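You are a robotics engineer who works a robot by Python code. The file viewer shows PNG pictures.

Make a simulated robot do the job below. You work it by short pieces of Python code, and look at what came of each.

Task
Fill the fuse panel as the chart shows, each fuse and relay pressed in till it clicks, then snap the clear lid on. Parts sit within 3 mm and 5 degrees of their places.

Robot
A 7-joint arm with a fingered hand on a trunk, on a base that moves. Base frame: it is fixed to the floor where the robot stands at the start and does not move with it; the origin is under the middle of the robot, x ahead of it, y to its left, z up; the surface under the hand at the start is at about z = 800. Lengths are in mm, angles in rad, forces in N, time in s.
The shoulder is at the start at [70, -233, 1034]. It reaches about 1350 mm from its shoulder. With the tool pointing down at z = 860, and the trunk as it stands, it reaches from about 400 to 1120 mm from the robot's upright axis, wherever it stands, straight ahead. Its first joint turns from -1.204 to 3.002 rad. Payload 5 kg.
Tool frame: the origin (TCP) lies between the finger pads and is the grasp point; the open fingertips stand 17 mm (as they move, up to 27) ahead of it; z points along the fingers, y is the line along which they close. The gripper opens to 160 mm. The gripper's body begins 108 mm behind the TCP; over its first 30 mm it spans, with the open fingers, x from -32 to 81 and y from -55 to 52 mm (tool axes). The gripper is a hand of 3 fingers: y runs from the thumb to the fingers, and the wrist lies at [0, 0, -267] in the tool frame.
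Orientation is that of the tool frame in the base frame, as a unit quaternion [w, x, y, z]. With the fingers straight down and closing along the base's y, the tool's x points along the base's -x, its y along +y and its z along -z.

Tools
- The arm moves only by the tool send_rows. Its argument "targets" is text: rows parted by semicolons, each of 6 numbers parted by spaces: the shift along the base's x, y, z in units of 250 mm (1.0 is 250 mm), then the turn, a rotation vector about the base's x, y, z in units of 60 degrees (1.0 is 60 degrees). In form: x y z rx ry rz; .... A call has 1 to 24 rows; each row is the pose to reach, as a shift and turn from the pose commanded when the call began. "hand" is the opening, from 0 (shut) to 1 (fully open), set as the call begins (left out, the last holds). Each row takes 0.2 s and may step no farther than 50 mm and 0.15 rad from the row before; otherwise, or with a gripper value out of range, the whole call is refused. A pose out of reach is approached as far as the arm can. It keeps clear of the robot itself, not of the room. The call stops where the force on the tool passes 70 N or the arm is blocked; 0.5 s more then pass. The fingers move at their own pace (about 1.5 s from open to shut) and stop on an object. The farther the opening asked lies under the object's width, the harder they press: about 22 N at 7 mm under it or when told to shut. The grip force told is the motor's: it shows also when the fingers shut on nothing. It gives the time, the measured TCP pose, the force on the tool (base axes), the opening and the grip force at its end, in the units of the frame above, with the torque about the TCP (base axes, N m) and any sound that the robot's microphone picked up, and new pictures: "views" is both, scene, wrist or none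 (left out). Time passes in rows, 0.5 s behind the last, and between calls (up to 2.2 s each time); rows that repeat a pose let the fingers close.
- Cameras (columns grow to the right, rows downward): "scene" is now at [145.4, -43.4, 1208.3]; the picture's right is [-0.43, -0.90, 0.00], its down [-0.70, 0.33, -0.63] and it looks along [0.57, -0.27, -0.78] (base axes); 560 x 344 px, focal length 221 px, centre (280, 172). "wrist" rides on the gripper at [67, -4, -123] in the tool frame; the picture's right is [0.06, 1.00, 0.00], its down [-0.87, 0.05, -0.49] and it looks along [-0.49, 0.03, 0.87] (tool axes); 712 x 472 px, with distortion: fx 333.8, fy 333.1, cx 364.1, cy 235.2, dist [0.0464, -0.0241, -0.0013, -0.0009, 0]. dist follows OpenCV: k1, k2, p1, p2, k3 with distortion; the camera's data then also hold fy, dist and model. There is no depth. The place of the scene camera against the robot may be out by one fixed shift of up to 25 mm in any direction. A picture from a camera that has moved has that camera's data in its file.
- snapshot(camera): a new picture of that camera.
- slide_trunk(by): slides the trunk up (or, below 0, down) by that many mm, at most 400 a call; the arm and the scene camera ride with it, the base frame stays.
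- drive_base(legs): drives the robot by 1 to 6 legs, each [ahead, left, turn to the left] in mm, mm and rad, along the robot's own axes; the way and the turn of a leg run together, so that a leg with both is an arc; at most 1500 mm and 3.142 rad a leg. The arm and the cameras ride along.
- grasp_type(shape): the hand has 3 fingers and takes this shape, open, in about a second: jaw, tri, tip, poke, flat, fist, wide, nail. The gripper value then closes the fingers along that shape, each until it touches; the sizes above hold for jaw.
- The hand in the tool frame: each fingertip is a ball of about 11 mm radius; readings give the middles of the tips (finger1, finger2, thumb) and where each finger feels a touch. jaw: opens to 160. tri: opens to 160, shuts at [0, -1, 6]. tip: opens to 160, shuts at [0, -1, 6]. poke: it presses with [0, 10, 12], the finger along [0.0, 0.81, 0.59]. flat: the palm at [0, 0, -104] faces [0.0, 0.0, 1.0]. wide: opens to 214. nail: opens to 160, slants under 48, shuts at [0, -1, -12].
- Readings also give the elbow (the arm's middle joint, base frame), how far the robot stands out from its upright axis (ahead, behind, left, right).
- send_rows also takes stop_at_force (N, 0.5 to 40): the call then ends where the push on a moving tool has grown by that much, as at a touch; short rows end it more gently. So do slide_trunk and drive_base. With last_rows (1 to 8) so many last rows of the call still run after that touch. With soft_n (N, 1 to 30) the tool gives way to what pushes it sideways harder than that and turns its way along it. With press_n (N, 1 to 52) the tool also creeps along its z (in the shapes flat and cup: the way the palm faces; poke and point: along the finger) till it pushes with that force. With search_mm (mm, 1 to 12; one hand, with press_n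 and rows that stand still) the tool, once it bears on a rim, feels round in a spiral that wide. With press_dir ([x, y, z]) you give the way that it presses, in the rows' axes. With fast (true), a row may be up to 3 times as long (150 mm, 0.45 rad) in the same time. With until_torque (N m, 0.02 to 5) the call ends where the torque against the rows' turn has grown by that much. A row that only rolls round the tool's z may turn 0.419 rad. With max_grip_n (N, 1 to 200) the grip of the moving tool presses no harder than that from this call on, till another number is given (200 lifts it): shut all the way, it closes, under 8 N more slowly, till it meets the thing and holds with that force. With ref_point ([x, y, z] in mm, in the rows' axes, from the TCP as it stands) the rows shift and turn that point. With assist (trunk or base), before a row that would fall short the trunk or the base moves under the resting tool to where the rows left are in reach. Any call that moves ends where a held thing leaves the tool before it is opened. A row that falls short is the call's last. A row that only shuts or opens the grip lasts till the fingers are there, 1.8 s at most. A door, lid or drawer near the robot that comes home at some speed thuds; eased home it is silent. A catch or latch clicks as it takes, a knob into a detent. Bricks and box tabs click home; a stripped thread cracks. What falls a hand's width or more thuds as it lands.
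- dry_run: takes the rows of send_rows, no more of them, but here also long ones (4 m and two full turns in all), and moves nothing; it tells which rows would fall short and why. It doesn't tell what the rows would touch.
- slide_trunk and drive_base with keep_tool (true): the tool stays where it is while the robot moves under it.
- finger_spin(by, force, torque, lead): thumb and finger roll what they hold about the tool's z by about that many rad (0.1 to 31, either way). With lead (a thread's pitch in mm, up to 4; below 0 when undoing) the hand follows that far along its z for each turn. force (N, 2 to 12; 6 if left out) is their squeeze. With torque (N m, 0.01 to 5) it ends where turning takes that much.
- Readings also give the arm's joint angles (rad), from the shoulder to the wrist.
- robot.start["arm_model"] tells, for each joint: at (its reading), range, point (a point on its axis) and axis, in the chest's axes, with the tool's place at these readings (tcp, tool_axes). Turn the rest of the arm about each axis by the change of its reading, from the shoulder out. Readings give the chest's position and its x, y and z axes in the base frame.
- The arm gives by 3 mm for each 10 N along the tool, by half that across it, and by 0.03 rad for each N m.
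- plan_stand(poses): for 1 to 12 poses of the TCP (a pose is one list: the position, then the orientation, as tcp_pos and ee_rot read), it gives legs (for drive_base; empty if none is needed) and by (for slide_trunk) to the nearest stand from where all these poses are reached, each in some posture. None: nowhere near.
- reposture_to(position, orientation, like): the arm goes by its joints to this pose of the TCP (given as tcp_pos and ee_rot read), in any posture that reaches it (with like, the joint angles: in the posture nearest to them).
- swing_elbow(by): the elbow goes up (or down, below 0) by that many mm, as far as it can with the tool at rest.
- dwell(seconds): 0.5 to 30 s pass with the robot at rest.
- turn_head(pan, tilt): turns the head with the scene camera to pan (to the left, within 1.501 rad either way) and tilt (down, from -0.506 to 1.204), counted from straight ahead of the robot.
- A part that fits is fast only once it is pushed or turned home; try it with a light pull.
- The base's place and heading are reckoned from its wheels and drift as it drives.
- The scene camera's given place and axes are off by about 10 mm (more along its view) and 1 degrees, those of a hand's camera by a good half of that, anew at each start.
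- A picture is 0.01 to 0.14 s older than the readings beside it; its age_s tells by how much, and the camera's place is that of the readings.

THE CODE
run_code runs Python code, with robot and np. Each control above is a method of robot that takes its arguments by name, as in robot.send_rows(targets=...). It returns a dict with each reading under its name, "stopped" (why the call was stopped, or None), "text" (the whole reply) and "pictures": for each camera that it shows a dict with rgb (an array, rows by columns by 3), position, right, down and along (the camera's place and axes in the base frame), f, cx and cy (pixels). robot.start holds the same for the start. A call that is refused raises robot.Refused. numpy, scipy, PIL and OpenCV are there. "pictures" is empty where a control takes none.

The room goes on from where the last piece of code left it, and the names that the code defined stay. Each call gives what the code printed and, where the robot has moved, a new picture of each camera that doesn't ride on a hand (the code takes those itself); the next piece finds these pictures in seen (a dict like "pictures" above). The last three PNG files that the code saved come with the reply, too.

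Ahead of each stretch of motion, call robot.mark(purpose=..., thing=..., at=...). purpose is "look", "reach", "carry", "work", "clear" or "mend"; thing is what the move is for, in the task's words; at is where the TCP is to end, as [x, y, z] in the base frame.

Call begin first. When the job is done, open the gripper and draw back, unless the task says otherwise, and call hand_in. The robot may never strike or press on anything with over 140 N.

Request:
begin()

```text
The code runs in /workdir/runs/start0.
t: 0.0
tcp_pos: [394.4, 397.0, 1079.4]
ee_rot: [-0.001, 0.0, 1.0, 0.0]
force: [0.5, -0.2, -0.3]
ft_torque: [-0.02, 0.01, -0.01]
gripper_width: 159.9
finger_force: 0.0
shape: jaw
fingertips: [[14.6, 90.1, 6.8], [-15.3, 90.0, 6.6], [0.3, -92.3, 4.6]]
joint angles: [2.384, -0.283, -1.41, 1.555, -1.461, 0.771, 1.95]
elbow: [428.7, -42.5, 1423.6]
trunk travel left (down, up): [-424.0, 516.0]
robot x, y, heading: [1.8, -3.6, 0.001]
stands out: [530.0, 280.0, 500.0, 319.0]
chest position: [3.0, 0.8, 1033.1]
chest axes: [[1.0, 0.0, -0.0032], [0.0, 1.0, -0.0003], [0.0032, 0.0003, 1.0]]
head pan, tilt: [-0.445, 0.887]
at 0 s; pictures: scene
```

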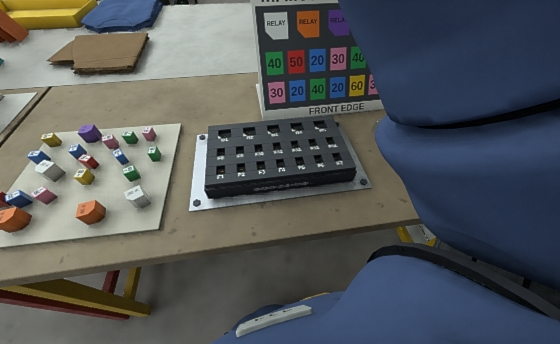

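```python
import json, os
from PIL import Image
print({k:v for k,v in robot.start.items() if k not in ('pictures','text')})
for k,p in robot.start['pictures'].items(): print(k,{a:b for a,b in p.items() if a!='rgb'})
s=robot.snapshot(camera='scene'); w=robot.snapshot(camera='wrist')
print(s.keys())
for k,p in {**s['pictures'],**w['pictures']}.items(): print(k,{a:b for a,b in p.items() if a!='rgb'})
Image.fromarray(s['pictures']['scene']['rgb']).resize((1680,1032),Image.LANCZOS).save('s0.png')
Image.fromarray(w['pictures']['wrist']['rgb']).resize((1424,944),Image.LANCZOS).save('w0.png')
```

```text
{'stopped': None, 't': 0.0, 'tcp_pos': [394.4, 397.0, 1079.4], 'ee_rot': [-0.001, 0.0, 1.0, 0.0], 'force': [0.5, -0.2, -0.3], 'ft_torque': [-0.02, 0.01, -0.01], 'gripper_width': 159.9, 'finger_force': 0.0, 'shape': 'jaw', 'fingertips': [[14.6, 90.1, 6.8], [-15.3, 90.0, 6.6], [0.3, -92.3, 4.6]], 'joint angles': [2.384, -0.283, -1.41, 1.555, -1.461, 0.771, 1.95], 'elbow': [428.7, -42.5, 1423.6], 'trunk travel left (down, up)': [-424.0, 516.0], 'robot x, y, heading': [1.8, -3.6, 0.001], 'stands out': [530.0, 280.0, 500.0, 319.0], 'chest position': [3.0, 0.8, 1033.1], 'chest axes': [[1.0, 0.0, -0.0032], [0.0, 1.0, -0.0003], [0.0032, 0.0003, 1.0]], 'head pan, tilt': [-0.445, 0.887], 'arm_model': {'at': [2.38377, -0.28292, -1.4097, 1.55596, -1.46049, 0.77161, 1.94953], 'range': [[-1.15192, 2.96706], [-0.40143, 2.56563], [-2.56563, 2.56563], [0.03491, 2.51327], [-1.46608, 1.46608], [-2.00713, 2.00713], [-3.00197, 3.00197]], 'point': [[66.7, -145.5, 0.7], [66.7, -233.5, 0.7], [177.6, -186.5, 118.6], [424.6, -41.1, 390.2], [324.1, 372.7, 382.6], [385.5, 397.0, 315.4], [385.8, 397.0, 260.4]], 'axis': [[0.0, -1.0, -0.0003], [0.7285, 0.0002, -0.6851], [0.6578, 0.279, 0.6996], [-0.6884, -0.1542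, 0.7088], [0.6623, 0.2649, 0.7009], [-0.3698, 0.9291, -0.0017], [0.0053, 0.0003, -1.0]], 'slides': [False, False, False, False, False, False, False], 'tcp': [386.9, 397.1, 48.6], 'tool_axes': [[-1.0, 0.0, -0.0053], [0.0, 1.0, 0.0003], [0.0053, 0.0003, -1.0]]}}
scene {'position': array([ 145.4,  -43.4, 1208.3]), 'right': array([-0.4312, -0.9023,  0.0016]), 'down': array([-0.7017,  0.3342, -0.6292]), 'along': array([ 0.5672, -0.2724, -0.7772]), 'f': 220.6, 'cx': 280.0, 'cy': 172.0, 'age_s': 0.041}
wrist {'position': array([ 326. ,  392.9, 1202.8]), 'right': array([-6.260e-02,  9.981e-01, -3.000e-04]), 'down': array([0.8696, 0.0548, 0.4907]), 'along': array([ 0.4898,  0.0305, -0.8713]), 'f': 333.8, 'cx': 364.1, 'cy': 235.2, 'fy': 333.1, 'dist': array([ 0.0464, -0.0241, -0.0013, -0.0009,  0.    ]), 'model': 'radial', 'age_s': 0.037}
dict_keys(['stopped', 'text', 'taken', 'pictures'])
scene {'position': array([ 145.4,  -43.4, 1208.3]), 'right': array([-0.4312, -0.9023,  0.0016]), 'down': array([-0.7017,  0.3342, -0.6292]), 'along': array([ 0.5672, -0.2724, -0.7772]), 'f': 220.6, 'cx': 280.0, 'cy': 172.0, 'age_s': 0.041}
wrist {'position': array([ 326. ,  392.9, 1202.8]), 'right': array([-6.260e-02,  9.981e-01, -3.000e-04]), 'down': array([0.8696, 0.0548, 0.4907]), 'along': array([ 0.4898,  0.0305, -0.8713]), 'f': 333.8, 'cx': 364.1, 'cy': 235.2, 'fy': 333.1, 'dist': array([ 0.0464, -0.0241, -0.0013, -0.0009,  0.    ]), 'model': 'radial', 'age_s': 0.037}
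at 0 s; pictures: s0.png, w0.png
```

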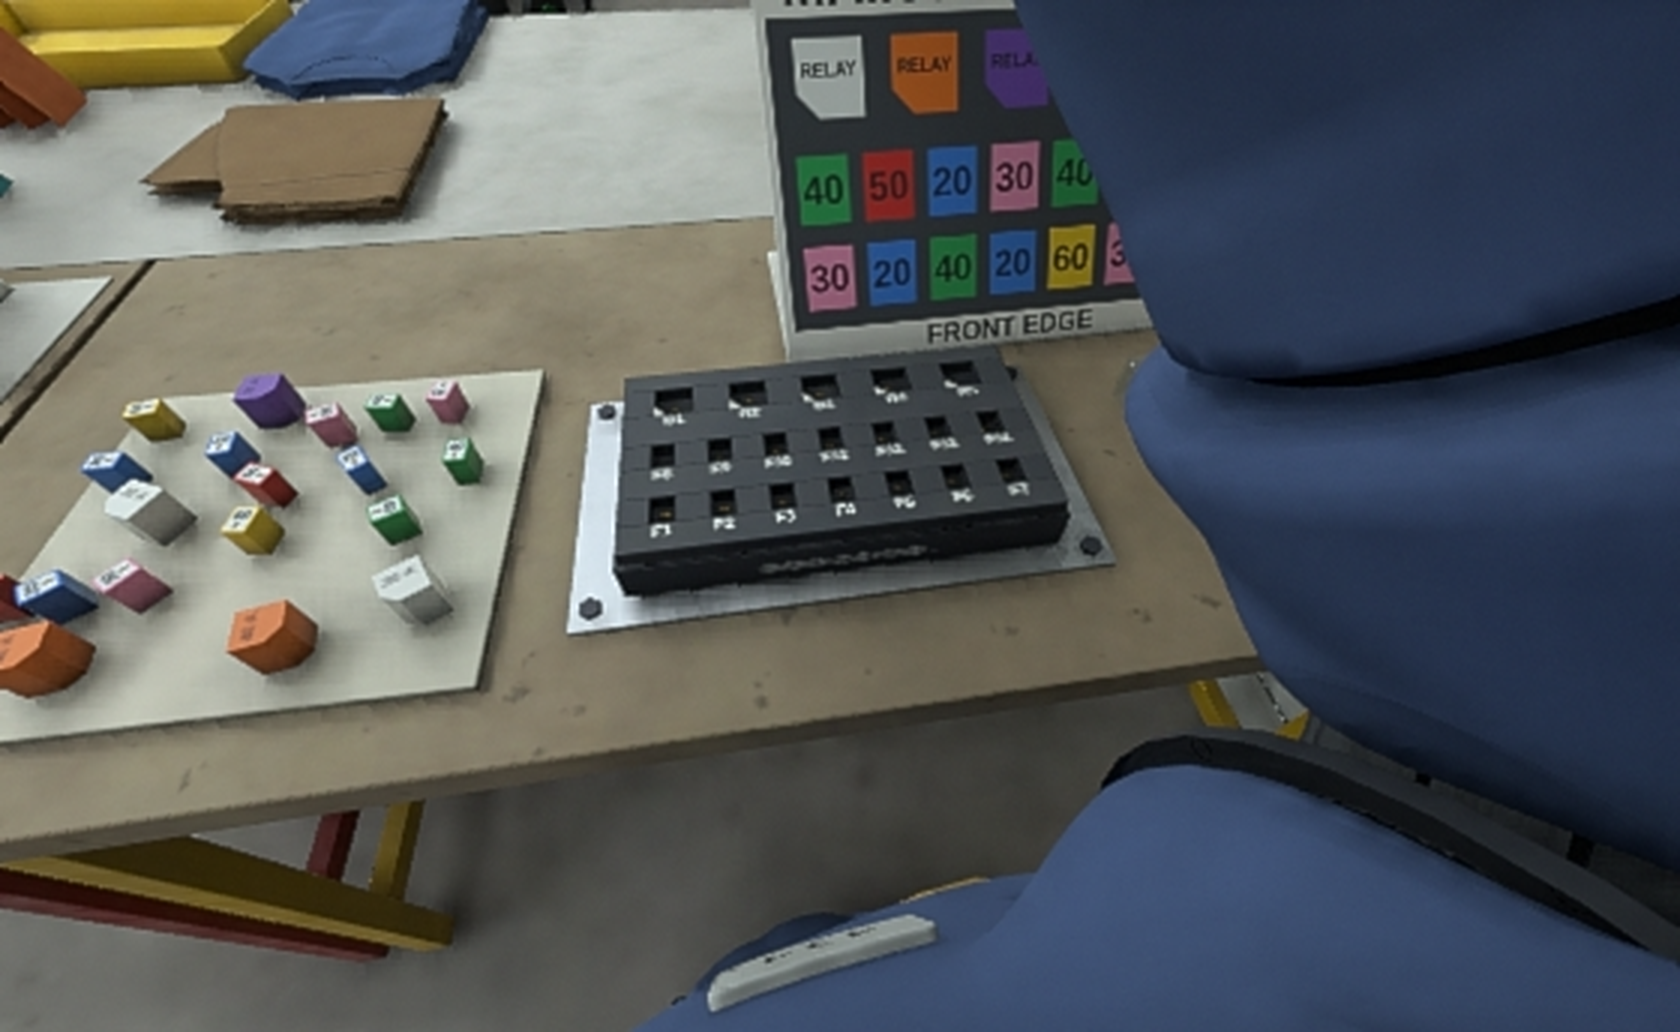

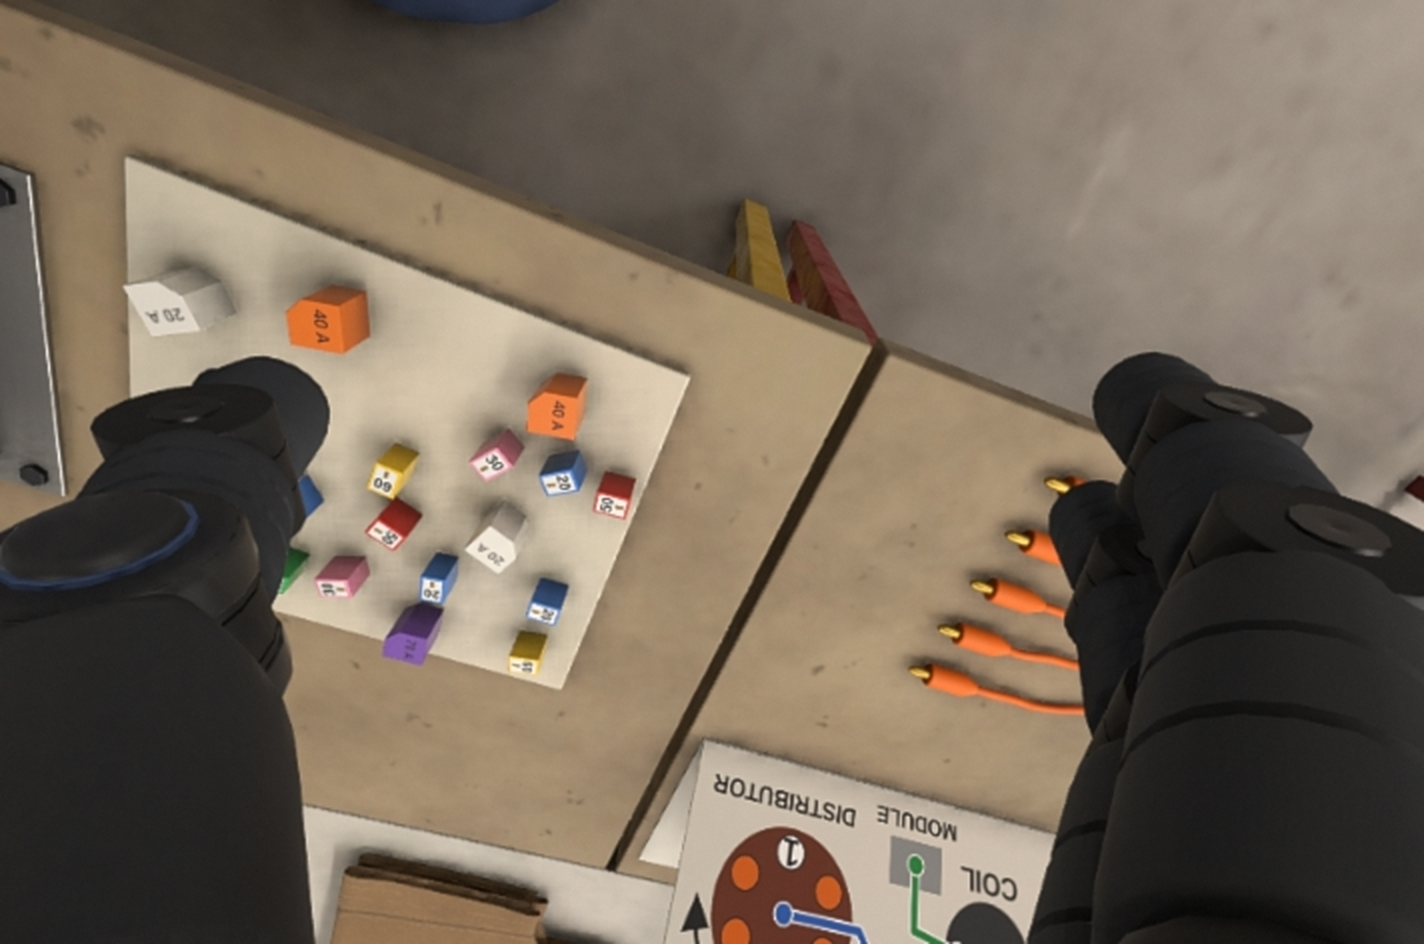

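```python
import cv2
from scipy.spatial.transform import Rotation as Rot
np.set_printoptions(precision=1,suppress=True)
def ray(p,uv):
    uv=np.array(uv,float).reshape(-1,2)
    if 'dist' in p:
        K=np.array([[p['f'],0,p['cx']],[0,p['fy'],p['cy']],[0,0,1]])
        n=cv2.undistortPoints(uv.reshape(-1,1,2),K,np.array(p['dist'],float)).reshape(-1,2)
    else:
        n=(uv-[p['cx'],p['cy']])/p['f']
    return n[:,:1]*p['right']+n[:,1:]*p['down']+p['along']
def onz(p,uv,z):
    d=ray(p,uv); t=(z-p['position'][2])/d[:,2]
    return p['position']+d*t[:,None]
def proj(p,X):
    X=np.array(X,float).reshape(-1,3)-p['position']
    c=np.stack([X@p['right'],X@p['down'],X@p['along']],1)
    if 'dist' in p:
        K=np.array([[p['f'],0,p['cx']],[0,p['fy'],p['cy']],[0,0,1]])
        return cv2.projectPoints(c,np.zeros(3),np.zeros(3),K,np.array(p['dist'],float))[0].reshape(-1,2)
    return c[:,:2]/c[:,2:]*p['f']+[p['cx'],p['cy']]
S0=s['pictures']['scene']; W0=w['pictures']['wrist']
def sc(pts,k): return (np.array(pts,float)+0.5)/k-0.5
print('plate',onz(S0,sc([[568,633],[1114,563],[590,404]],3),803))
print('panel top',onz(S0,sc([[614,555],[1067,499],[997,348],[625,379]],3),835))
print('mat scene',onz(S0,sc([[478,686],[543,370]],3),803))
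print('mat wrist',onz(W0,sc([[126,157],[689,376],[561,688]],2),803))
print('plate wrist',onz(W0,sc([[31,173],[65,494]],2),803))
print('table edge',onz(S0,sc([[0,840],[1255,655]],3),800))
print('chart base',onz(S0,sc([[790,358],[768,254]],3),800))
Image.fromarray(S0['rgb'][100:225,175:390]).resize((1720,1000),Image.BICUBIC).save('a.png')
Image.fromarray(W0['rgb'][120:350,50:360]).resize((1550,1150),Image.BICUBIC).save('b.png')
```

```text
plate [[ 429.3   28.9  803. ]
 [ 313.7 -350.4  803. ]
 [ 659.6  -35.7  803. ]]
panel top [[ 454.9  -17.6  835. ]
 [ 361.2 -333.2  835. ]
 [ 536.  -389.   835. ]
 [ 638.6  -70.9  835. ]]
mat scene [[415.   89.5 803. ]
 [727.9  -5.5 803. ]]
mat wrist [[379.4  74.5 803. ]
 [483.1 377.4 803. ]
 [767.8 280.3 803. ]]
plate wrist [[390.5  20.1 803. ]
 [598.1 -45.3 803. ]]
table edge [[ 435.8  346.5  800. ]
 [ 213.4 -388.6  800. ]]
chart base [[ 646.9 -228.   800. ]
 [ 837.3 -280.1  800. ]]
at 0 s; pictures: a.png, b.png
```

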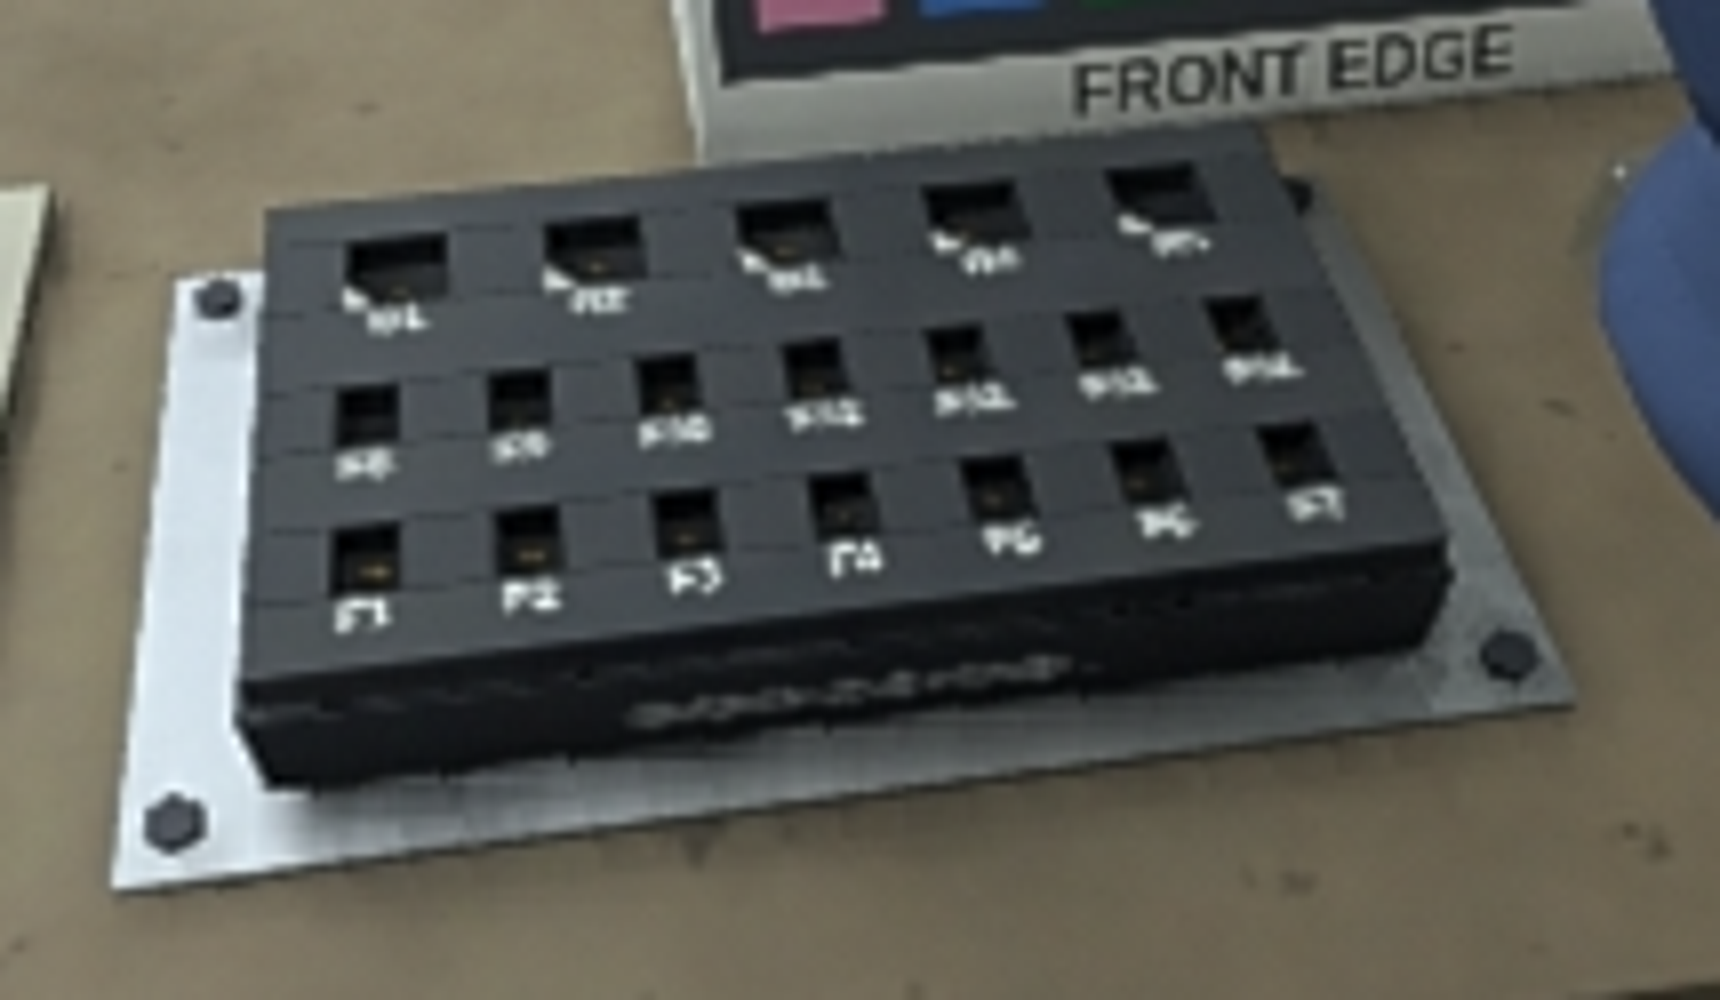

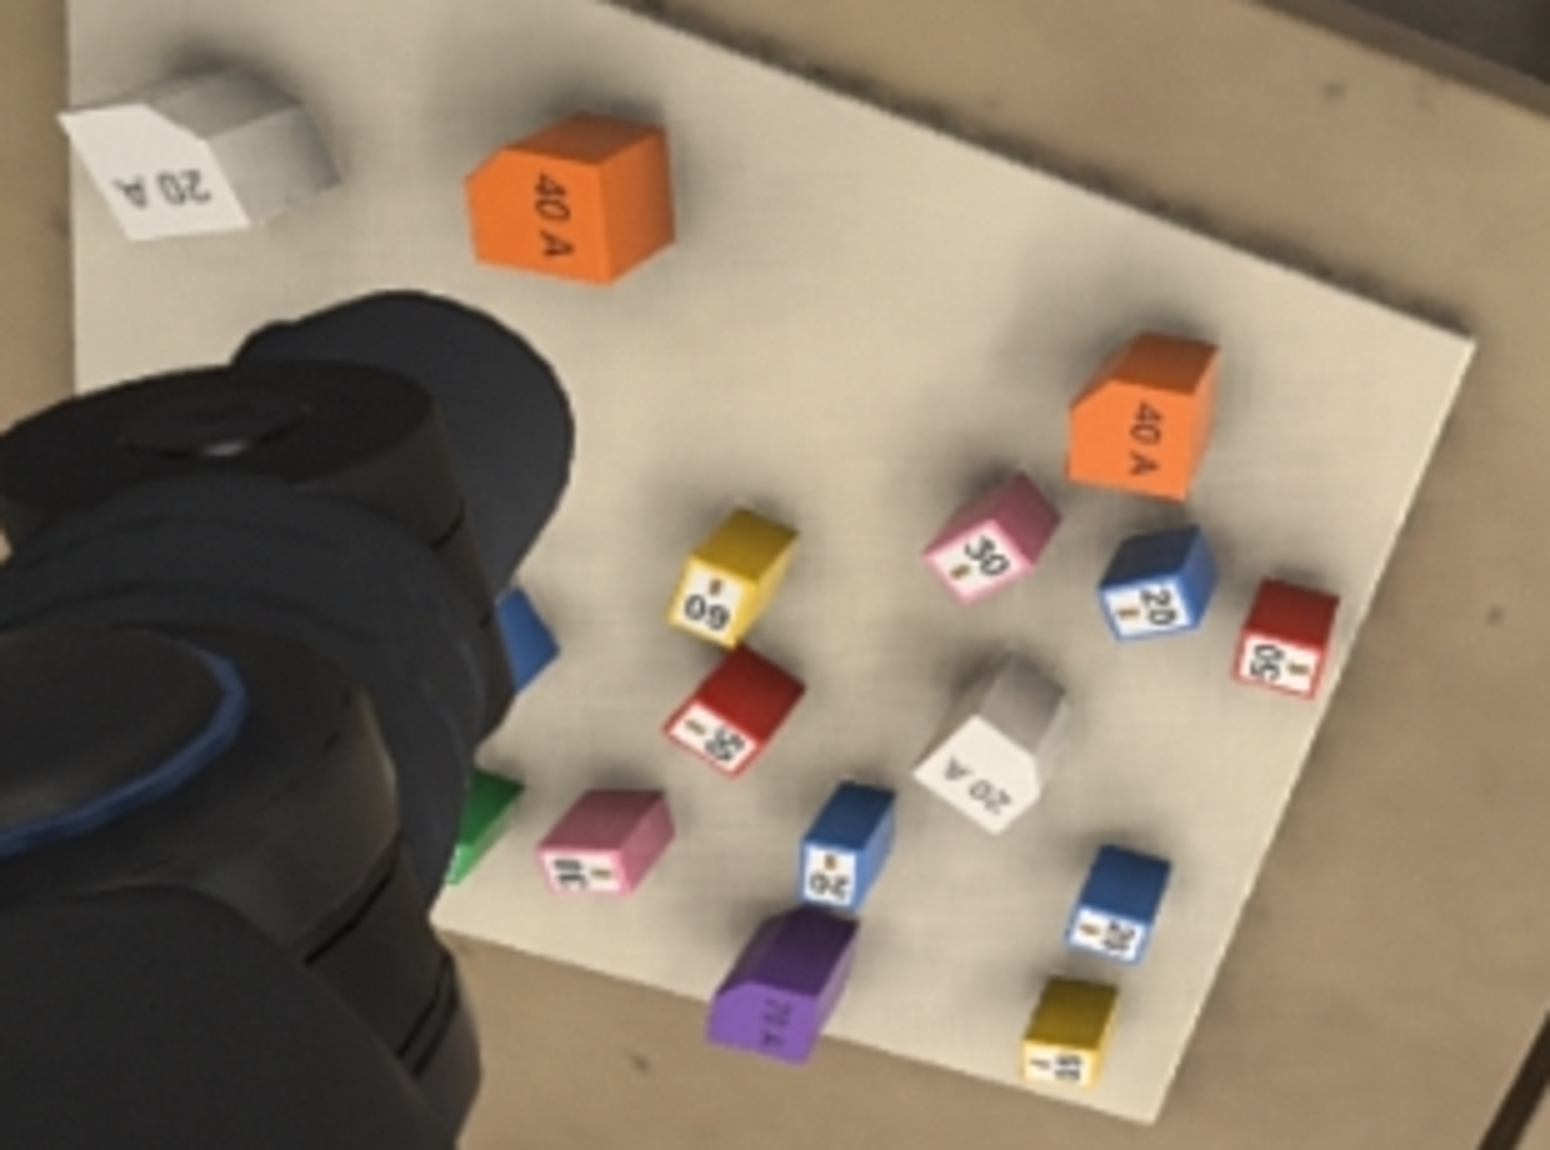

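```python
AM=robot.start['arm_model']
def q2R(q): return Rot.from_quat([q[1],q[2],q[3],q[0]]).as_matrix()
def R2q(R):
    x,y,z,w_=Rot.from_matrix(R).as_quat(); return [w_,x,y,z]
RD=np.diag([-1.,1,-1])
def Rz(a): return Rot.from_euler('z',a,degrees=True).as_matrix()
def Ryaw(a): return Rz(a)@RD
def fk(q,chest=np.array([3,0.8,1033.1])):
    T=np.eye(4); pts=[]
    for i in range(7):
        a=np.array(AM['axis'][i]);a/=np.linalg.norm(a);p=np.array(AM['point'][i])
        pts.append(T[:3,:3]@p+T[:3,3]+chest)
        R=Rot.from_rotvec(a*(q[i]-AM['at'][i])).as_matrix()
        M=np.eye(4);M[:3,:3]=R;M[:3,3]=p-R@p;T=T@M
    return T[:3,:3]@np.array(AM['tcp'])+T[:3,3]+chest, T[:3,:3]@np.array(AM['tool_axes']).T, np.array(pts)
def rowtxt(P0,R0,poses):
    out=[]
    for P,R in poses:
        d=(np.array(P)-P0)/250; r=Rot.from_matrix(R@R0.T).as_rotvec()/(np.pi/3)
        out.append(' '.join('%.6f'%v for v in [*d,*r]))
    return '; '.join(out)
CP=np.array([394.4,397.0,1079.4]); CR=RD.copy()
for P,a in [([480,150,1000],-17),([430,-150,1000],-17),([380,-300,860],-17),([540,-370,860],-17),([470,-40,860],-17),([430,110,830],0),([730,280,830],0),([500,350,830],0)]:
    r=robot.dry_run(targets=rowtxt(CP,CR,[(P,Ryaw(a))]))
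    print(P,a,r['text'])
print(r.keys())
```

```text
[480, 150, 1000] -17 every row is in reach
fingertips at the last pose, as now bent (base frame): [[490.0, 241.0, 994.0], [519.0, 232.0, 994.0], [451.0, 62.0, 996.0]]
[430, -150, 1000] -17 every row is in reach
fingertips at the last pose, as now bent (base frame): [[440.0, -59.0, 994.0], [469.0, -68.0, 994.0], [401.0, -238.0, 996.0]]
[380, -300, 860] -17 would fall short: row 1 (row 1: joint 4 at its end (1 is at the shoulder); short by 276.0 mm and 0.122 rad; the last pose is in reach with the trunk moved by -200.0 mm; with assist the robot looks for a place from which the rows are in reach)
fingertips at the last pose, as now bent (base frame): [[390.0, -209.0, 854.0], [419.0, -218.0, 854.0], [351.0, -388.0, 856.0]]
[540, -370, 860] -17 every row is in reach
fingertips at the last pose, as now bent (base frame): [[550.0, -279.0, 854.0], [579.0, -288.0, 854.0], [511.0, -458.0, 856.0]]
[470, -40, 860] -17 every row is in reach
fingertips at the last pose, as now bent (base frame): [[480.0, 51.0, 854.0], [509.0, 42.0, 854.0], [441.0, -128.0, 856.0]]
[430, 110, 830] 0 every row is in reach
fingertips at the last pose, as now bent (base frame): [[413.0, 200.0, 824.0], [443.0, 200.0, 824.0], [428.0, 18.0, 826.0]]
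[730, 280, 830] 0 every row is in reach
fingertips at the last pose, as now bent (base frame): [[713.0, 370.0, 824.0], [743.0, 370.0, 824.0], [728.0, 188.0, 826.0]]
[500, 350, 830] 0 every row is in reach
fingertips at the last pose, as now bent (base frame): [[483.0, 440.0, 824.0], [513.0, 440.0, 824.0], [498.0, 258.0, 826.0]]
dict_keys(['stopped', 'text', 'every row is in reach', 'fingertips at the last pose, as now bent (base frame)', 'pictures'])
at 0 s; pictures: scene
```

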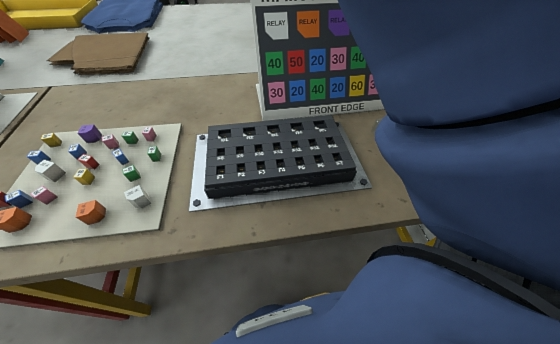

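```python
from scipy.optimize import least_squares
LIM=np.array(AM['range'])
def ik(P,R,q0,chest=np.array([3,0.8,1033.1]),wm=0.3):
    mid=LIM.mean(1); hw=(LIM[:,1]-LIM[:,0])/2
    def f(q):
        p,r,_=fk(q,chest)
        return np.r_[(p-P)/2,Rot.from_matrix(r@R.T).as_rotvec()*200,wm*((q-mid)/hw)[:6]**4*5]
    s=least_squares(f,np.clip(q0,LIM[:,0]+1e-3,LIM[:,1]-1e-3),bounds=(LIM[:,0],LIM[:,1]),max_nfev=60)
    p,r,pts=fk(s.x,chest)
    return s.x,np.linalg.norm(p-P),np.minimum(s.x-LIM[:,0],LIM[:,1]-s.x),pts
q0=np.array(AM['at'])
WP={'F7':[380,-300,860],'F7hi':[380,-300,930],'R5':[510,-360,860],'F1':[450,-40,860],'matNR':[430,110,830],'matFL':[740,280,830],'matNL':[500,350,830],'lid':[370,-580,860]}
np.set_printoptions(precision=2,suppress=True,linewidth=200)
for back,dz in [(0,0),(0,-200),(150,0),(150,-150),(200,0),(200,-100),(150,150)]:
    print('back',back,'dz',dz)
    for k,P in WP.items():
        q,e,m,pts=ik(np.array(P,float),RD,np.array([1.5,0.5,-1,1.8,-0.5,1,1]),np.array([3-back,0.8,1033.1+dz]))
        print('  ',k,round(e,1),q,'minmargin',m[:6].min().round(2),m[:6].argmin()+1,'elbow',pts[3].round())
for k in ['F7','lid']: print(robot.plan_stand(poses=[WP[k]+[0,0,1,0]])['text'])
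print(robot.plan_stand(poses=[v+[0,0,1,0] for v in WP.values()])['text'])
```

```text
back 0 dz 0
   F7 55.6 [ 2.82  0.88 -2.57  2.51 -1.09  0.57  1.38] minmargin 0.0 4 elbow [ 216. -652. 1380.]
   F7hi 38.5 [ 2.97  0.89 -2.49  2.51 -1.16  0.74  1.38] minmargin 0.0 4 elbow [ 163. -655. 1395.]
   R5 0.0 [ 2.56  1.05 -2.31  2.38 -1.37  0.42  1.19] minmargin 0.09 5 elbow [ 256. -707. 1273.]
   F1 0.0 [ 2.31  0.45 -1.88  2.45 -1.07  0.45  2.01] minmargin 0.06 4 elbow [ 460. -446. 1379.]
   matNR 0.0 [ 2.24  0.14 -1.81  2.31 -1.01  0.4   2.2 ] minmargin 0.21 4 elbow [ 515. -274. 1375.]
   matFL 0.0 [ 2.11 -0.17 -2.03  1.38 -1.11  0.63  1.58] minmargin 0.23 2 elbow [ 547. -102. 1303.]
   matNL 0.0 [ 2.19 -0.24 -1.81  1.75 -1.05  0.52  2.06] minmargin 0.16 2 elbow [ 509.  -62. 1341.]
   lid 162.7 [ 2.8   1.18 -2.57  2.49 -1.47  0.37  1.1 ] minmargin 0.0 5 elbow [ 178. -744. 1243.]
back 0 dz -200
   F7 2.9 [ 2.97  0.96 -2.12  2.46 -1.47  0.97  1.33] minmargin 0.0 5 elbow [ 148. -675. 1173.]
   F7hi 41.5 [ 2.97  0.89 -2.07  2.37 -1.47  1.03  1.32] minmargin 0.0 1 elbow [ 152. -649. 1204.]
   R5 0.1 [ 2.93  0.87 -2.41  2.19 -1.45  0.8   1.01] minmargin 0.01 5 elbow [ 176. -647. 1200.]
   F1 0.0 [ 2.6   0.51 -1.8   2.27 -1.17  0.87  1.84] minmargin 0.25 4 elbow [ 336. -475. 1266.]
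   matNR 0.0 [ 2.5   0.24 -1.69  2.16 -1.07  0.8   2.08] minmargin 0.35 4 elbow [ 402. -332. 1277.]
   matFL 0.0 [ 2.4  -0.23 -2.12  1.25 -1.11  1.    1.48] minmargin 0.17 2 elbow [ 449.  -75. 1219.]
   matNL 0.0 [ 2.49 -0.19 -1.78  1.63 -1.05  0.87  1.97] minmargin 0.21 2 elbow [ 403.  -89. 1264.]
   lid 208.7 [ 2.97  0.97 -2.57  2.3  -1.47  0.67  0.97] minmargin 0.0 5 elbow [ 158. -683. 1159.]
back 150 dz 0
   F7 0.0 [ 2.47  0.93 -2.22  2.36 -1.3   0.43  1.32] minmargin 0.15 4 elbow [ 161. -665. 1302.]
   F7hi 0.0 [ 2.61  0.9  -2.24  2.32 -1.32  0.57  1.28] minmargin 0.14 5 elbow [ 129. -654. 1343.]
   R5 0.0 [ 2.4   0.87 -2.31  2.03 -1.3   0.42  1.02] minmargin 0.16 5 elbow [ 194. -646. 1300.]
   F1 0.0 [ 2.28  0.43 -2.03  2.14 -1.11  0.47  1.67] minmargin 0.36 5 elbow [ 329. -434. 1364.]
   matNR 0.0 [ 2.21  0.16 -1.95  2.03 -1.05  0.45  1.87] minmargin 0.42 5 elbow [ 377. -290. 1356.]
   matFL 0.1 [ 2.02 -0.35 -2.28  0.84 -1.16  0.88  1.23] minmargin 0.05 2 elbow [ 396.  -11. 1236.]
   matNL 0.0 [ 2.14 -0.26 -1.94  1.46 -1.1   0.6   1.75] minmargin 0.15 2 elbow [ 377.  -57. 1310.]
   lid 74.5 [ 2.68  1.22 -2.57  2.08 -1.47  0.32  0.7 ] minmargin 0.0 5 elbow [  43. -753. 1211.]
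back 150 dz -150
   F7 0.0 [ 2.75  0.84 -2.27  2.24 -1.36  0.72  1.2 ] minmargin 0.11 5 elbow [  92. -634. 1239.]
   F7hi 0.1 [ 2.86  0.77 -2.32  2.15 -1.39  0.84  1.11] minmargin 0.07 5 elbow [  58. -606. 1282.]
   R5 0.0 [ 2.66  0.75 -2.41  1.92 -1.35  0.68  0.92] minmargin 0.11 5 elbow [ 142. -599. 1248.]
   F1 0.0 [ 2.51  0.42 -2.03  2.04 -1.15  0.74  1.58] minmargin 0.32 5 elbow [ 245. -429. 1299.]
   matNR 0.0 [ 2.42  0.19 -1.92  1.95 -1.07  0.71  1.79] minmargin 0.39 5 elbow [ 296. -303. 1296.]
   matFL 2.1 [ 2.28 -0.4  -2.57  0.91 -0.67  1.25  1.59] minmargin 0.0 2 elbow [ 326.    6. 1192.]
   matNL 0.0 [ 2.37 -0.26 -1.97  1.38 -1.09  0.87  1.7 ] minmargin 0.14 2 elbow [ 303.  -54. 1256.]
   lid 115.6 [ 2.86  1.06 -2.57  2.04 -1.47  0.52  0.74] minmargin 0.0 5 elbow [  30. -712. 1158.]
back 200 dz 0
   F7 0.0 [ 2.43  0.88 -2.24  2.25 -1.28  0.42  1.25] minmargin 0.18 5 elbow [ 135. -647. 1308.]
   F7hi 0.0 [ 2.56  0.85 -2.26  2.21 -1.31  0.56  1.21] minmargin 0.16 5 elbow [ 105. -634. 1351.]
   R5 0.0 [ 2.36  0.81 -2.31  1.91 -1.29  0.44  0.96] minmargin 0.18 5 elbow [ 174. -622. 1303.]
   F1 0.0 [ 2.26  0.4  -2.07  2.03 -1.11  0.48  1.58] minmargin 0.35 5 elbow [ 289. -422. 1359.]
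   matNR 0.0 [ 2.19  0.16 -1.99  1.93 -1.06  0.47  1.76] minmargin 0.41 5 elbow [ 333. -286. 1349.]
   matFL 8.6 [ 2.04 -0.4  -2.53  0.8  -0.84  1.07  1.42] minmargin 0.0 2 elbow [ 337.    7. 1236.]
   matNL 0.0 [ 2.11 -0.28 -1.99  1.33 -1.12  0.64  1.64] minmargin 0.12 2 elbow [ 331.  -46. 1296.]
   lid 38.8 [ 2.66  1.19 -2.57  1.99 -1.47  0.33  0.63] minmargin 0.0 5 elbow [   3. -746. 1222.]
back 200 dz -100
   F7 0.0 [ 2.62  0.83 -2.28  2.18 -1.32  0.61  1.19] minmargin 0.15 5 elbow [  91. -627. 1269.]
   F7hi 0.0 [ 2.73  0.77 -2.32  2.11 -1.35  0.73  1.12] minmargin 0.12 5 elbow [  60. -604. 1312.]
   R5 0.0 [ 2.52  0.74 -2.38  1.85 -1.32  0.6   0.9 ] minmargin 0.15 5 elbow [ 142. -593. 1270.]
   F1 0.0 [ 2.41  0.39 -2.07  1.97 -1.14  0.66  1.53] minmargin 0.33 5 elbow [ 236. -415. 1320.]
   matNR 0.0 [ 2.34  0.16 -1.98  1.88 -1.07  0.64  1.73] minmargin 0.39 5 elbow [ 282. -290. 1313.]
   matFL 13.2 [ 2.15 -0.4  -2.57  0.8  -0.78  1.2   1.46] minmargin 0.0 2 elbow [ 311.    6. 1189.]
   matNL 0.0 [ 2.27 -0.29 -2.02  1.29 -1.11  0.82  1.62] minmargin 0.11 2 elbow [ 285.  -40. 1262.]
   lid 71.3 [ 2.76  1.09 -2.57  1.95 -1.47  0.46  0.65] minmargin 0.0 5 elbow [   3. -720. 1182.]
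back 150 dz 150
   F7 0.0 [ 2.13  0.96 -2.19  2.38 -1.25  0.11  1.33] minmargin 0.14 4 elbow [ 224. -676. 1350.]
   F7hi 0.0 [ 2.3   0.95 -2.21  2.38 -1.27  0.26  1.34] minmargin 0.13 4 elbow [ 196. -673. 1400.]
   R5 0.0 [ 2.1   0.94 -2.21  2.05 -1.25  0.18  1.04] minmargin 0.21 5 elbow [ 239. -668. 1344.]
   F1 0.0 [ 2.03  0.41 -2.06  2.15 -1.1   0.19  1.68] minmargin 0.36 4 elbow [ 402. -426. 1402.]
   matNR 0.0 [ 1.96  0.13 -2.01  2.03 -1.06  0.19  1.86] minmargin 0.41 5 elbow [ 444. -272. 1386.]
   matFL 0.1 [ 1.79 -0.33 -2.17  0.82 -1.2   0.61  1.2 ] minmargin 0.08 2 elbow [ 433.  -23. 1280.]
   matNL 0.0 [ 1.89 -0.27 -1.96  1.44 -1.14  0.36  1.73] minmargin 0.14 2 elbow [ 430.  -51. 1337.]
   lid 11.8 [ 2.52  1.41 -2.57  2.11 -1.47  0.09  0.63] minmargin 0.0 5 elbow [   9. -784. 1256.]
legs: []
by: -200.0
legs: []
by: 0.0
legs: [[-75.0, 75.0, 0.0]]
by: 0.0
at 0 s; pictures: scene
```

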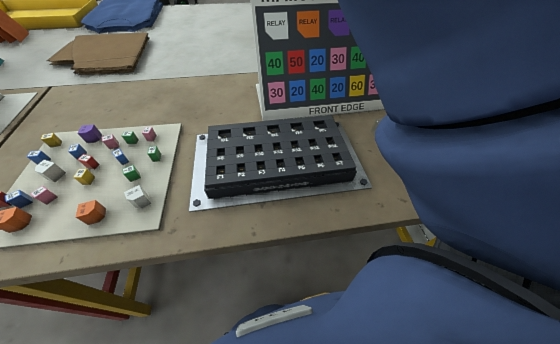

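```python
import itertools,time
WP2={'F7':[365,-300,860],'F7hi':[365,-300,920],'R5':[500,-350,860],'matNR':[420,110,830],'matFL':[730,270,830],'matFLhi':[730,270,900],'matNL':[520,350,830],'lid':[370,-580,870]}
res=[];t0=time.time()
for bx,by_,h,dz in itertools.product([-100,-170],[-100,-200,0],[0,-17],[0,150]):
    ms=[]
    for k,P in WP2.items():
        Pl=Rz(-h)@(np.array(P,float)-[bx,by_,0])
        q,e,m,pts=ik(Pl,RD,np.array([2.3,0.5,-2.1,2,-1.1,0.4,1.4]),np.array([3,0.8,1033.1+dz]))
        ms.append(m[:6].min() if e<1 else -e/100)
    print(bx,by_,h,dz,np.array(ms))
print(time.time()-t0)
```

```text
-100 -100 0 0 [ 0.    0.04  0.23  0.39 -0.08 -0.13 -0.03 -0.35]
-100 -100 0 150 [-0.05 -0.08  0.26  0.34 -0.04 -0.05 -0.03  0.  ]
-100 -100 -17 0 [ 0.15  0.19  0.34  0.14 -0.89 -0.9  -0.93  0.17]
-100 -100 -17 150 [ 0.14  0.13  0.35  0.08 -0.9  -0.89 -0.98  0.21]
-100 -200 0 0 [ 0.04  0.08  0.3   0.23 -0.53 -0.57 -0.57  0.03]
-100 -200 0 150 [ 0.03  0.02  0.3   0.19 -0.5  -0.51 -0.58  0.05]
-100 -200 -17 0 [ 0.2   0.23  0.39 -0.08 -1.41 -1.41 -1.53  0.21]
-100 -200 -17 150 [ 0.18  0.18  0.39 -0.17 -1.42 -1.42 -1.56  0.19]
-100 0 0 0 [ 0.01  0.05  0.15  0.36  0.16  0.14  0.16 -1.12]
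-100 0 0 150 [-0.03 -0.05  0.2   0.37  0.18  0.18  0.14 -0.53]
-100 0 -17 0 [ 0.16  0.19  0.29  0.3  -0.42 -0.45 -0.37  0.1 ]
-100 0 -17 150 [ 0.15  0.14  0.31  0.24 -0.41 -0.41 -0.42  0.16]
-170 -100 0 0 [ 0.15  0.19  0.24  0.4  -0.31 -0.34 -0.12  0.  ]
-170 -100 0 150 [ 0.14  0.13  0.27  0.37 -0.28 -0.28 -0.1   0.04]
-170 -100 -17 0 [ 0.31  0.34  0.34  0.12 -1.11 -1.12 -1.01  0.2 ]
-170 -100 -17 150 [ 0.3   0.29  0.35  0.08 -1.1  -1.1  -1.05  0.24]
-170 -200 0 0 [ 0.19  0.22  0.3   0.23 -0.74 -0.77 -0.64  0.08]
-170 -200 0 150 [ 0.18  0.17  0.32  0.2  -0.72 -0.72 -0.64  0.15]
-170 -200 -17 0 [ 0.35  0.38  0.38 -0.12 -1.61 -1.61 -1.6   0.26]
-170 -200 -17 150 [ 0.34  0.33  0.38 -0.18 -1.61 -1.61 -1.63  0.29]
-170 0 0 0 [ 0.16  0.15  0.17  0.42  0.05  0.02  0.13 -0.64]
-170 0 0 150 [ 0.15  0.14  0.22  0.41  0.08  0.07  0.13 -0.02]
-170 0 -17 0 [ 0.31  0.3   0.3   0.28 -0.66 -0.69 -0.47  0.14]
-170 0 -17 150 [ 0.3   0.3   0.32  0.24 -0.64 -0.64 -0.49  0.2 ]
21.5613911151886
at 0 s; pictures: none, as the robot has not moved
```

```python
tops=np.array([[1060,1065],[1105,935],[1278,668],[760,1020],[1130,430],[150,170]])/5+[50,120]
print(onz(W0,tops,833))
WP3={'F7':[355,-300,860],'F7hi':[355,-300,920],'R5':[490,-350,860],'matNR':[400,110,830],'matFL':[705,265,830],'matFLhi':[705,265,900],'matNL':[560,335,830],'lid':[370,-580,870]}
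for bx,by_,h,dz in itertools.product([-150,-190],[0,50,100],[0,-6],[0,100]):
    ms=[]
    for k,P in WP3.items():
        Pl=Rz(-h)@(np.array(P,float)-[bx,by_,0])
        q,e,m,pts=ik(Pl,RD,np.array([2.3,0.5,-2.1,2,-1.1,0.4,1.4]),np.array([3,0.8,1033.1+dz]))
        ms.append(m[:6].min() if e<1 else -e/100)
    print(bx,by_,h,dz,np.array(ms),min(ms[:-1]).round(2))
```

```text
[[713.28 262.64 833.  ]
 [660.96 279.66 833.  ]
 [566.38 331.1  833.  ]
 [699.57 176.63 833.  ]
 [500.14 297.19 833.  ]
 [451.64  88.82 833.  ]]
-150 0 0 0 [ 0.1   0.13  0.16  0.42  0.14  0.11  0.15 -0.78] 0.1
-150 0 0 100 [ 0.07  0.08  0.2   0.42  0.16  0.15  0.15 -0.39] 0.07
-150 0 -6 0 [ 0.15  0.18  0.22  0.44  0.   -0.04  0.03 -0.03] -0.04
-150 0 -6 100 [0.13 0.13 0.25 0.43 0.01 0.   0.03 0.01] 0.0
-150 50 0 0 [ 0.1   0.08  0.13  0.36  0.24  0.21  0.24 -1.05] 0.08
-150 50 0 100 [ 0.1   0.1   0.16  0.35  0.26  0.25  0.23 -0.62] 0.1
-150 50 -6 0 [ 0.17  0.15  0.19  0.41  0.1   0.08  0.12 -0.29] 0.08
-150 50 -6 100 [0.15 0.15 0.22 0.41 0.12 0.11 0.12 0.  ] 0.11
-150 100 0 0 [ 0.04  0.01  0.09  0.3   0.32  0.3   0.32 -1.25] 0.01
-150 100 0 100 [ 0.08  0.05  0.13  0.29  0.33  0.33  0.32 -0.79] 0.05
-150 100 -6 0 [ 0.13  0.1   0.16  0.36  0.19  0.17  0.21 -0.5 ] 0.1
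-150 100 -6 100 [ 0.17  0.14  0.19  0.35  0.21  0.2   0.2  -0.06] 0.14
-190 0 0 0 [ 0.18  0.15  0.18  0.42  0.07  0.04  0.12 -0.49] 0.04
-190 0 0 100 [ 0.16  0.17  0.21  0.41  0.1   0.08  0.12 -0.1 ] 0.08
-190 0 -6 0 [ 0.23  0.21  0.23  0.43 -0.13 -0.18  0.    0.01] -0.18
-190 0 -6 100 [ 0.22  0.22  0.25  0.42 -0.09 -0.12  0.    0.06] -0.12
-190 50 0 0 [ 0.12  0.1   0.14  0.4   0.18  0.15  0.21 -0.74] 0.1
-190 50 0 100 [ 0.16  0.14  0.18  0.4   0.2   0.19  0.22 -0.31] 0.14
-190 50 -6 0 [0.19 0.17 0.2  0.42 0.03 0.   0.09 0.  ] 0.0
-190 50 -6 100 [0.22 0.2  0.23 0.42 0.05 0.03 0.09 0.02] 0.03
-190 100 0 0 [ 0.07  0.05  0.11  0.38  0.28  0.25  0.3  -0.93] 0.05
-190 100 0 100 [ 0.11  0.09  0.15  0.38  0.3   0.28  0.3  -0.47] 0.09
-190 100 -6 0 [ 0.15  0.13  0.17  0.41  0.13  0.1   0.18 -0.2 ] 0.1
-190 100 -6 100 [0.18 0.16 0.21 0.41 0.15 0.14 0.18 0.  ] 0.14
at 0 s; pictures: none, as the robot has not moved
```

```python
robot.mark(purpose='reach',thing='fuses and fuse panel (take a stand that reaches all)',at=[285,445,1200])
r=robot.drive_base(legs=[[-165,90,-0.115]])
print(r['text'])
r=robot.slide_trunk(by=120)
print(r['text'])
S1=robot.snapshot(camera='scene')['pictures']['scene']; W1=robot.snapshot(camera='wrist')['pictures']['wrist']
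Image.fromarray(S1['rgb']).resize((1680,1032),Image.LANCZOS).save('s0.png')
Image.fromarray(W1['rgb']).resize((1424,944),Image.LANCZOS).save('w0.png')
```

```text
t: 1.9
tcp_pos: [276.5, 451.1, 1079.8]
ee_rot: [-0.001, 0.055, 0.999, 0.0]
force: [0.8, -0.2, 0.2]
ft_torque: [-0.01, -0.03, -0.02]
gripper_width: 159.9
finger_force: 0.1
shape: jaw
fingertips: [[14.6, 90.1, 6.8], [-15.3, 90.0, 6.6], [0.3, -92.3, 4.6]]
joint angles: [2.384, -0.283, -1.408, 1.557, -1.461, 0.771, 1.95]
elbow: [265.2, 9.7, 1423.0]
trunk travel left (down, up): [-424.0, 516.0]
robot x, y, heading: [-156.4, 97.5, -0.108]
stands out: [530.0, 280.0, 500.0, 318.0]
chest position: [-154.6, 97.0, 1033.4]
chest axes: [[0.9942, -0.1076, -0.0027], [0.1076, 0.9942, -0.0004], [0.0028, 0.0001, 1.0]]
head pan, tilt: [-0.445, 0.888]
t: 3.9
tcp_pos: [277.4, 450.1, 1199.9]
ee_rot: [-0.001, 0.055, 0.999, -0.001]
force: [-0.4, -0.1, 0.1]
ft_torque: [0.02, -0.01, 0.01]
gripper_width: 159.9
finger_force: 0.0
shape: jaw
fingertips: [[15.3, 90.4, 6.0], [-15.6, 90.1, 5.5], [0.3, -92.3, 4.6]]
joint angles: [2.384, -0.283, -1.41, 1.557, -1.459, 0.773, 1.951]
elbow: [266.0, 10.7, 1542.0]
trunk travel left (down, up): [-544.0, 396.0]
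robot x, y, heading: [-155.9, 97.3, -0.108]
stands out: [531.0, 280.0, 500.0, 319.0]
chest position: [-152.9, 97.0, 1153.0]
chest axes: [[0.9942, -0.1076, -0.0033], [0.1076, 0.9942, -0.0003], [0.0034, -0.0001, 1.0]]
head pan, tilt: [-0.445, 0.887]
at 4 s; pictures: scene, s0.png, w0.png
```

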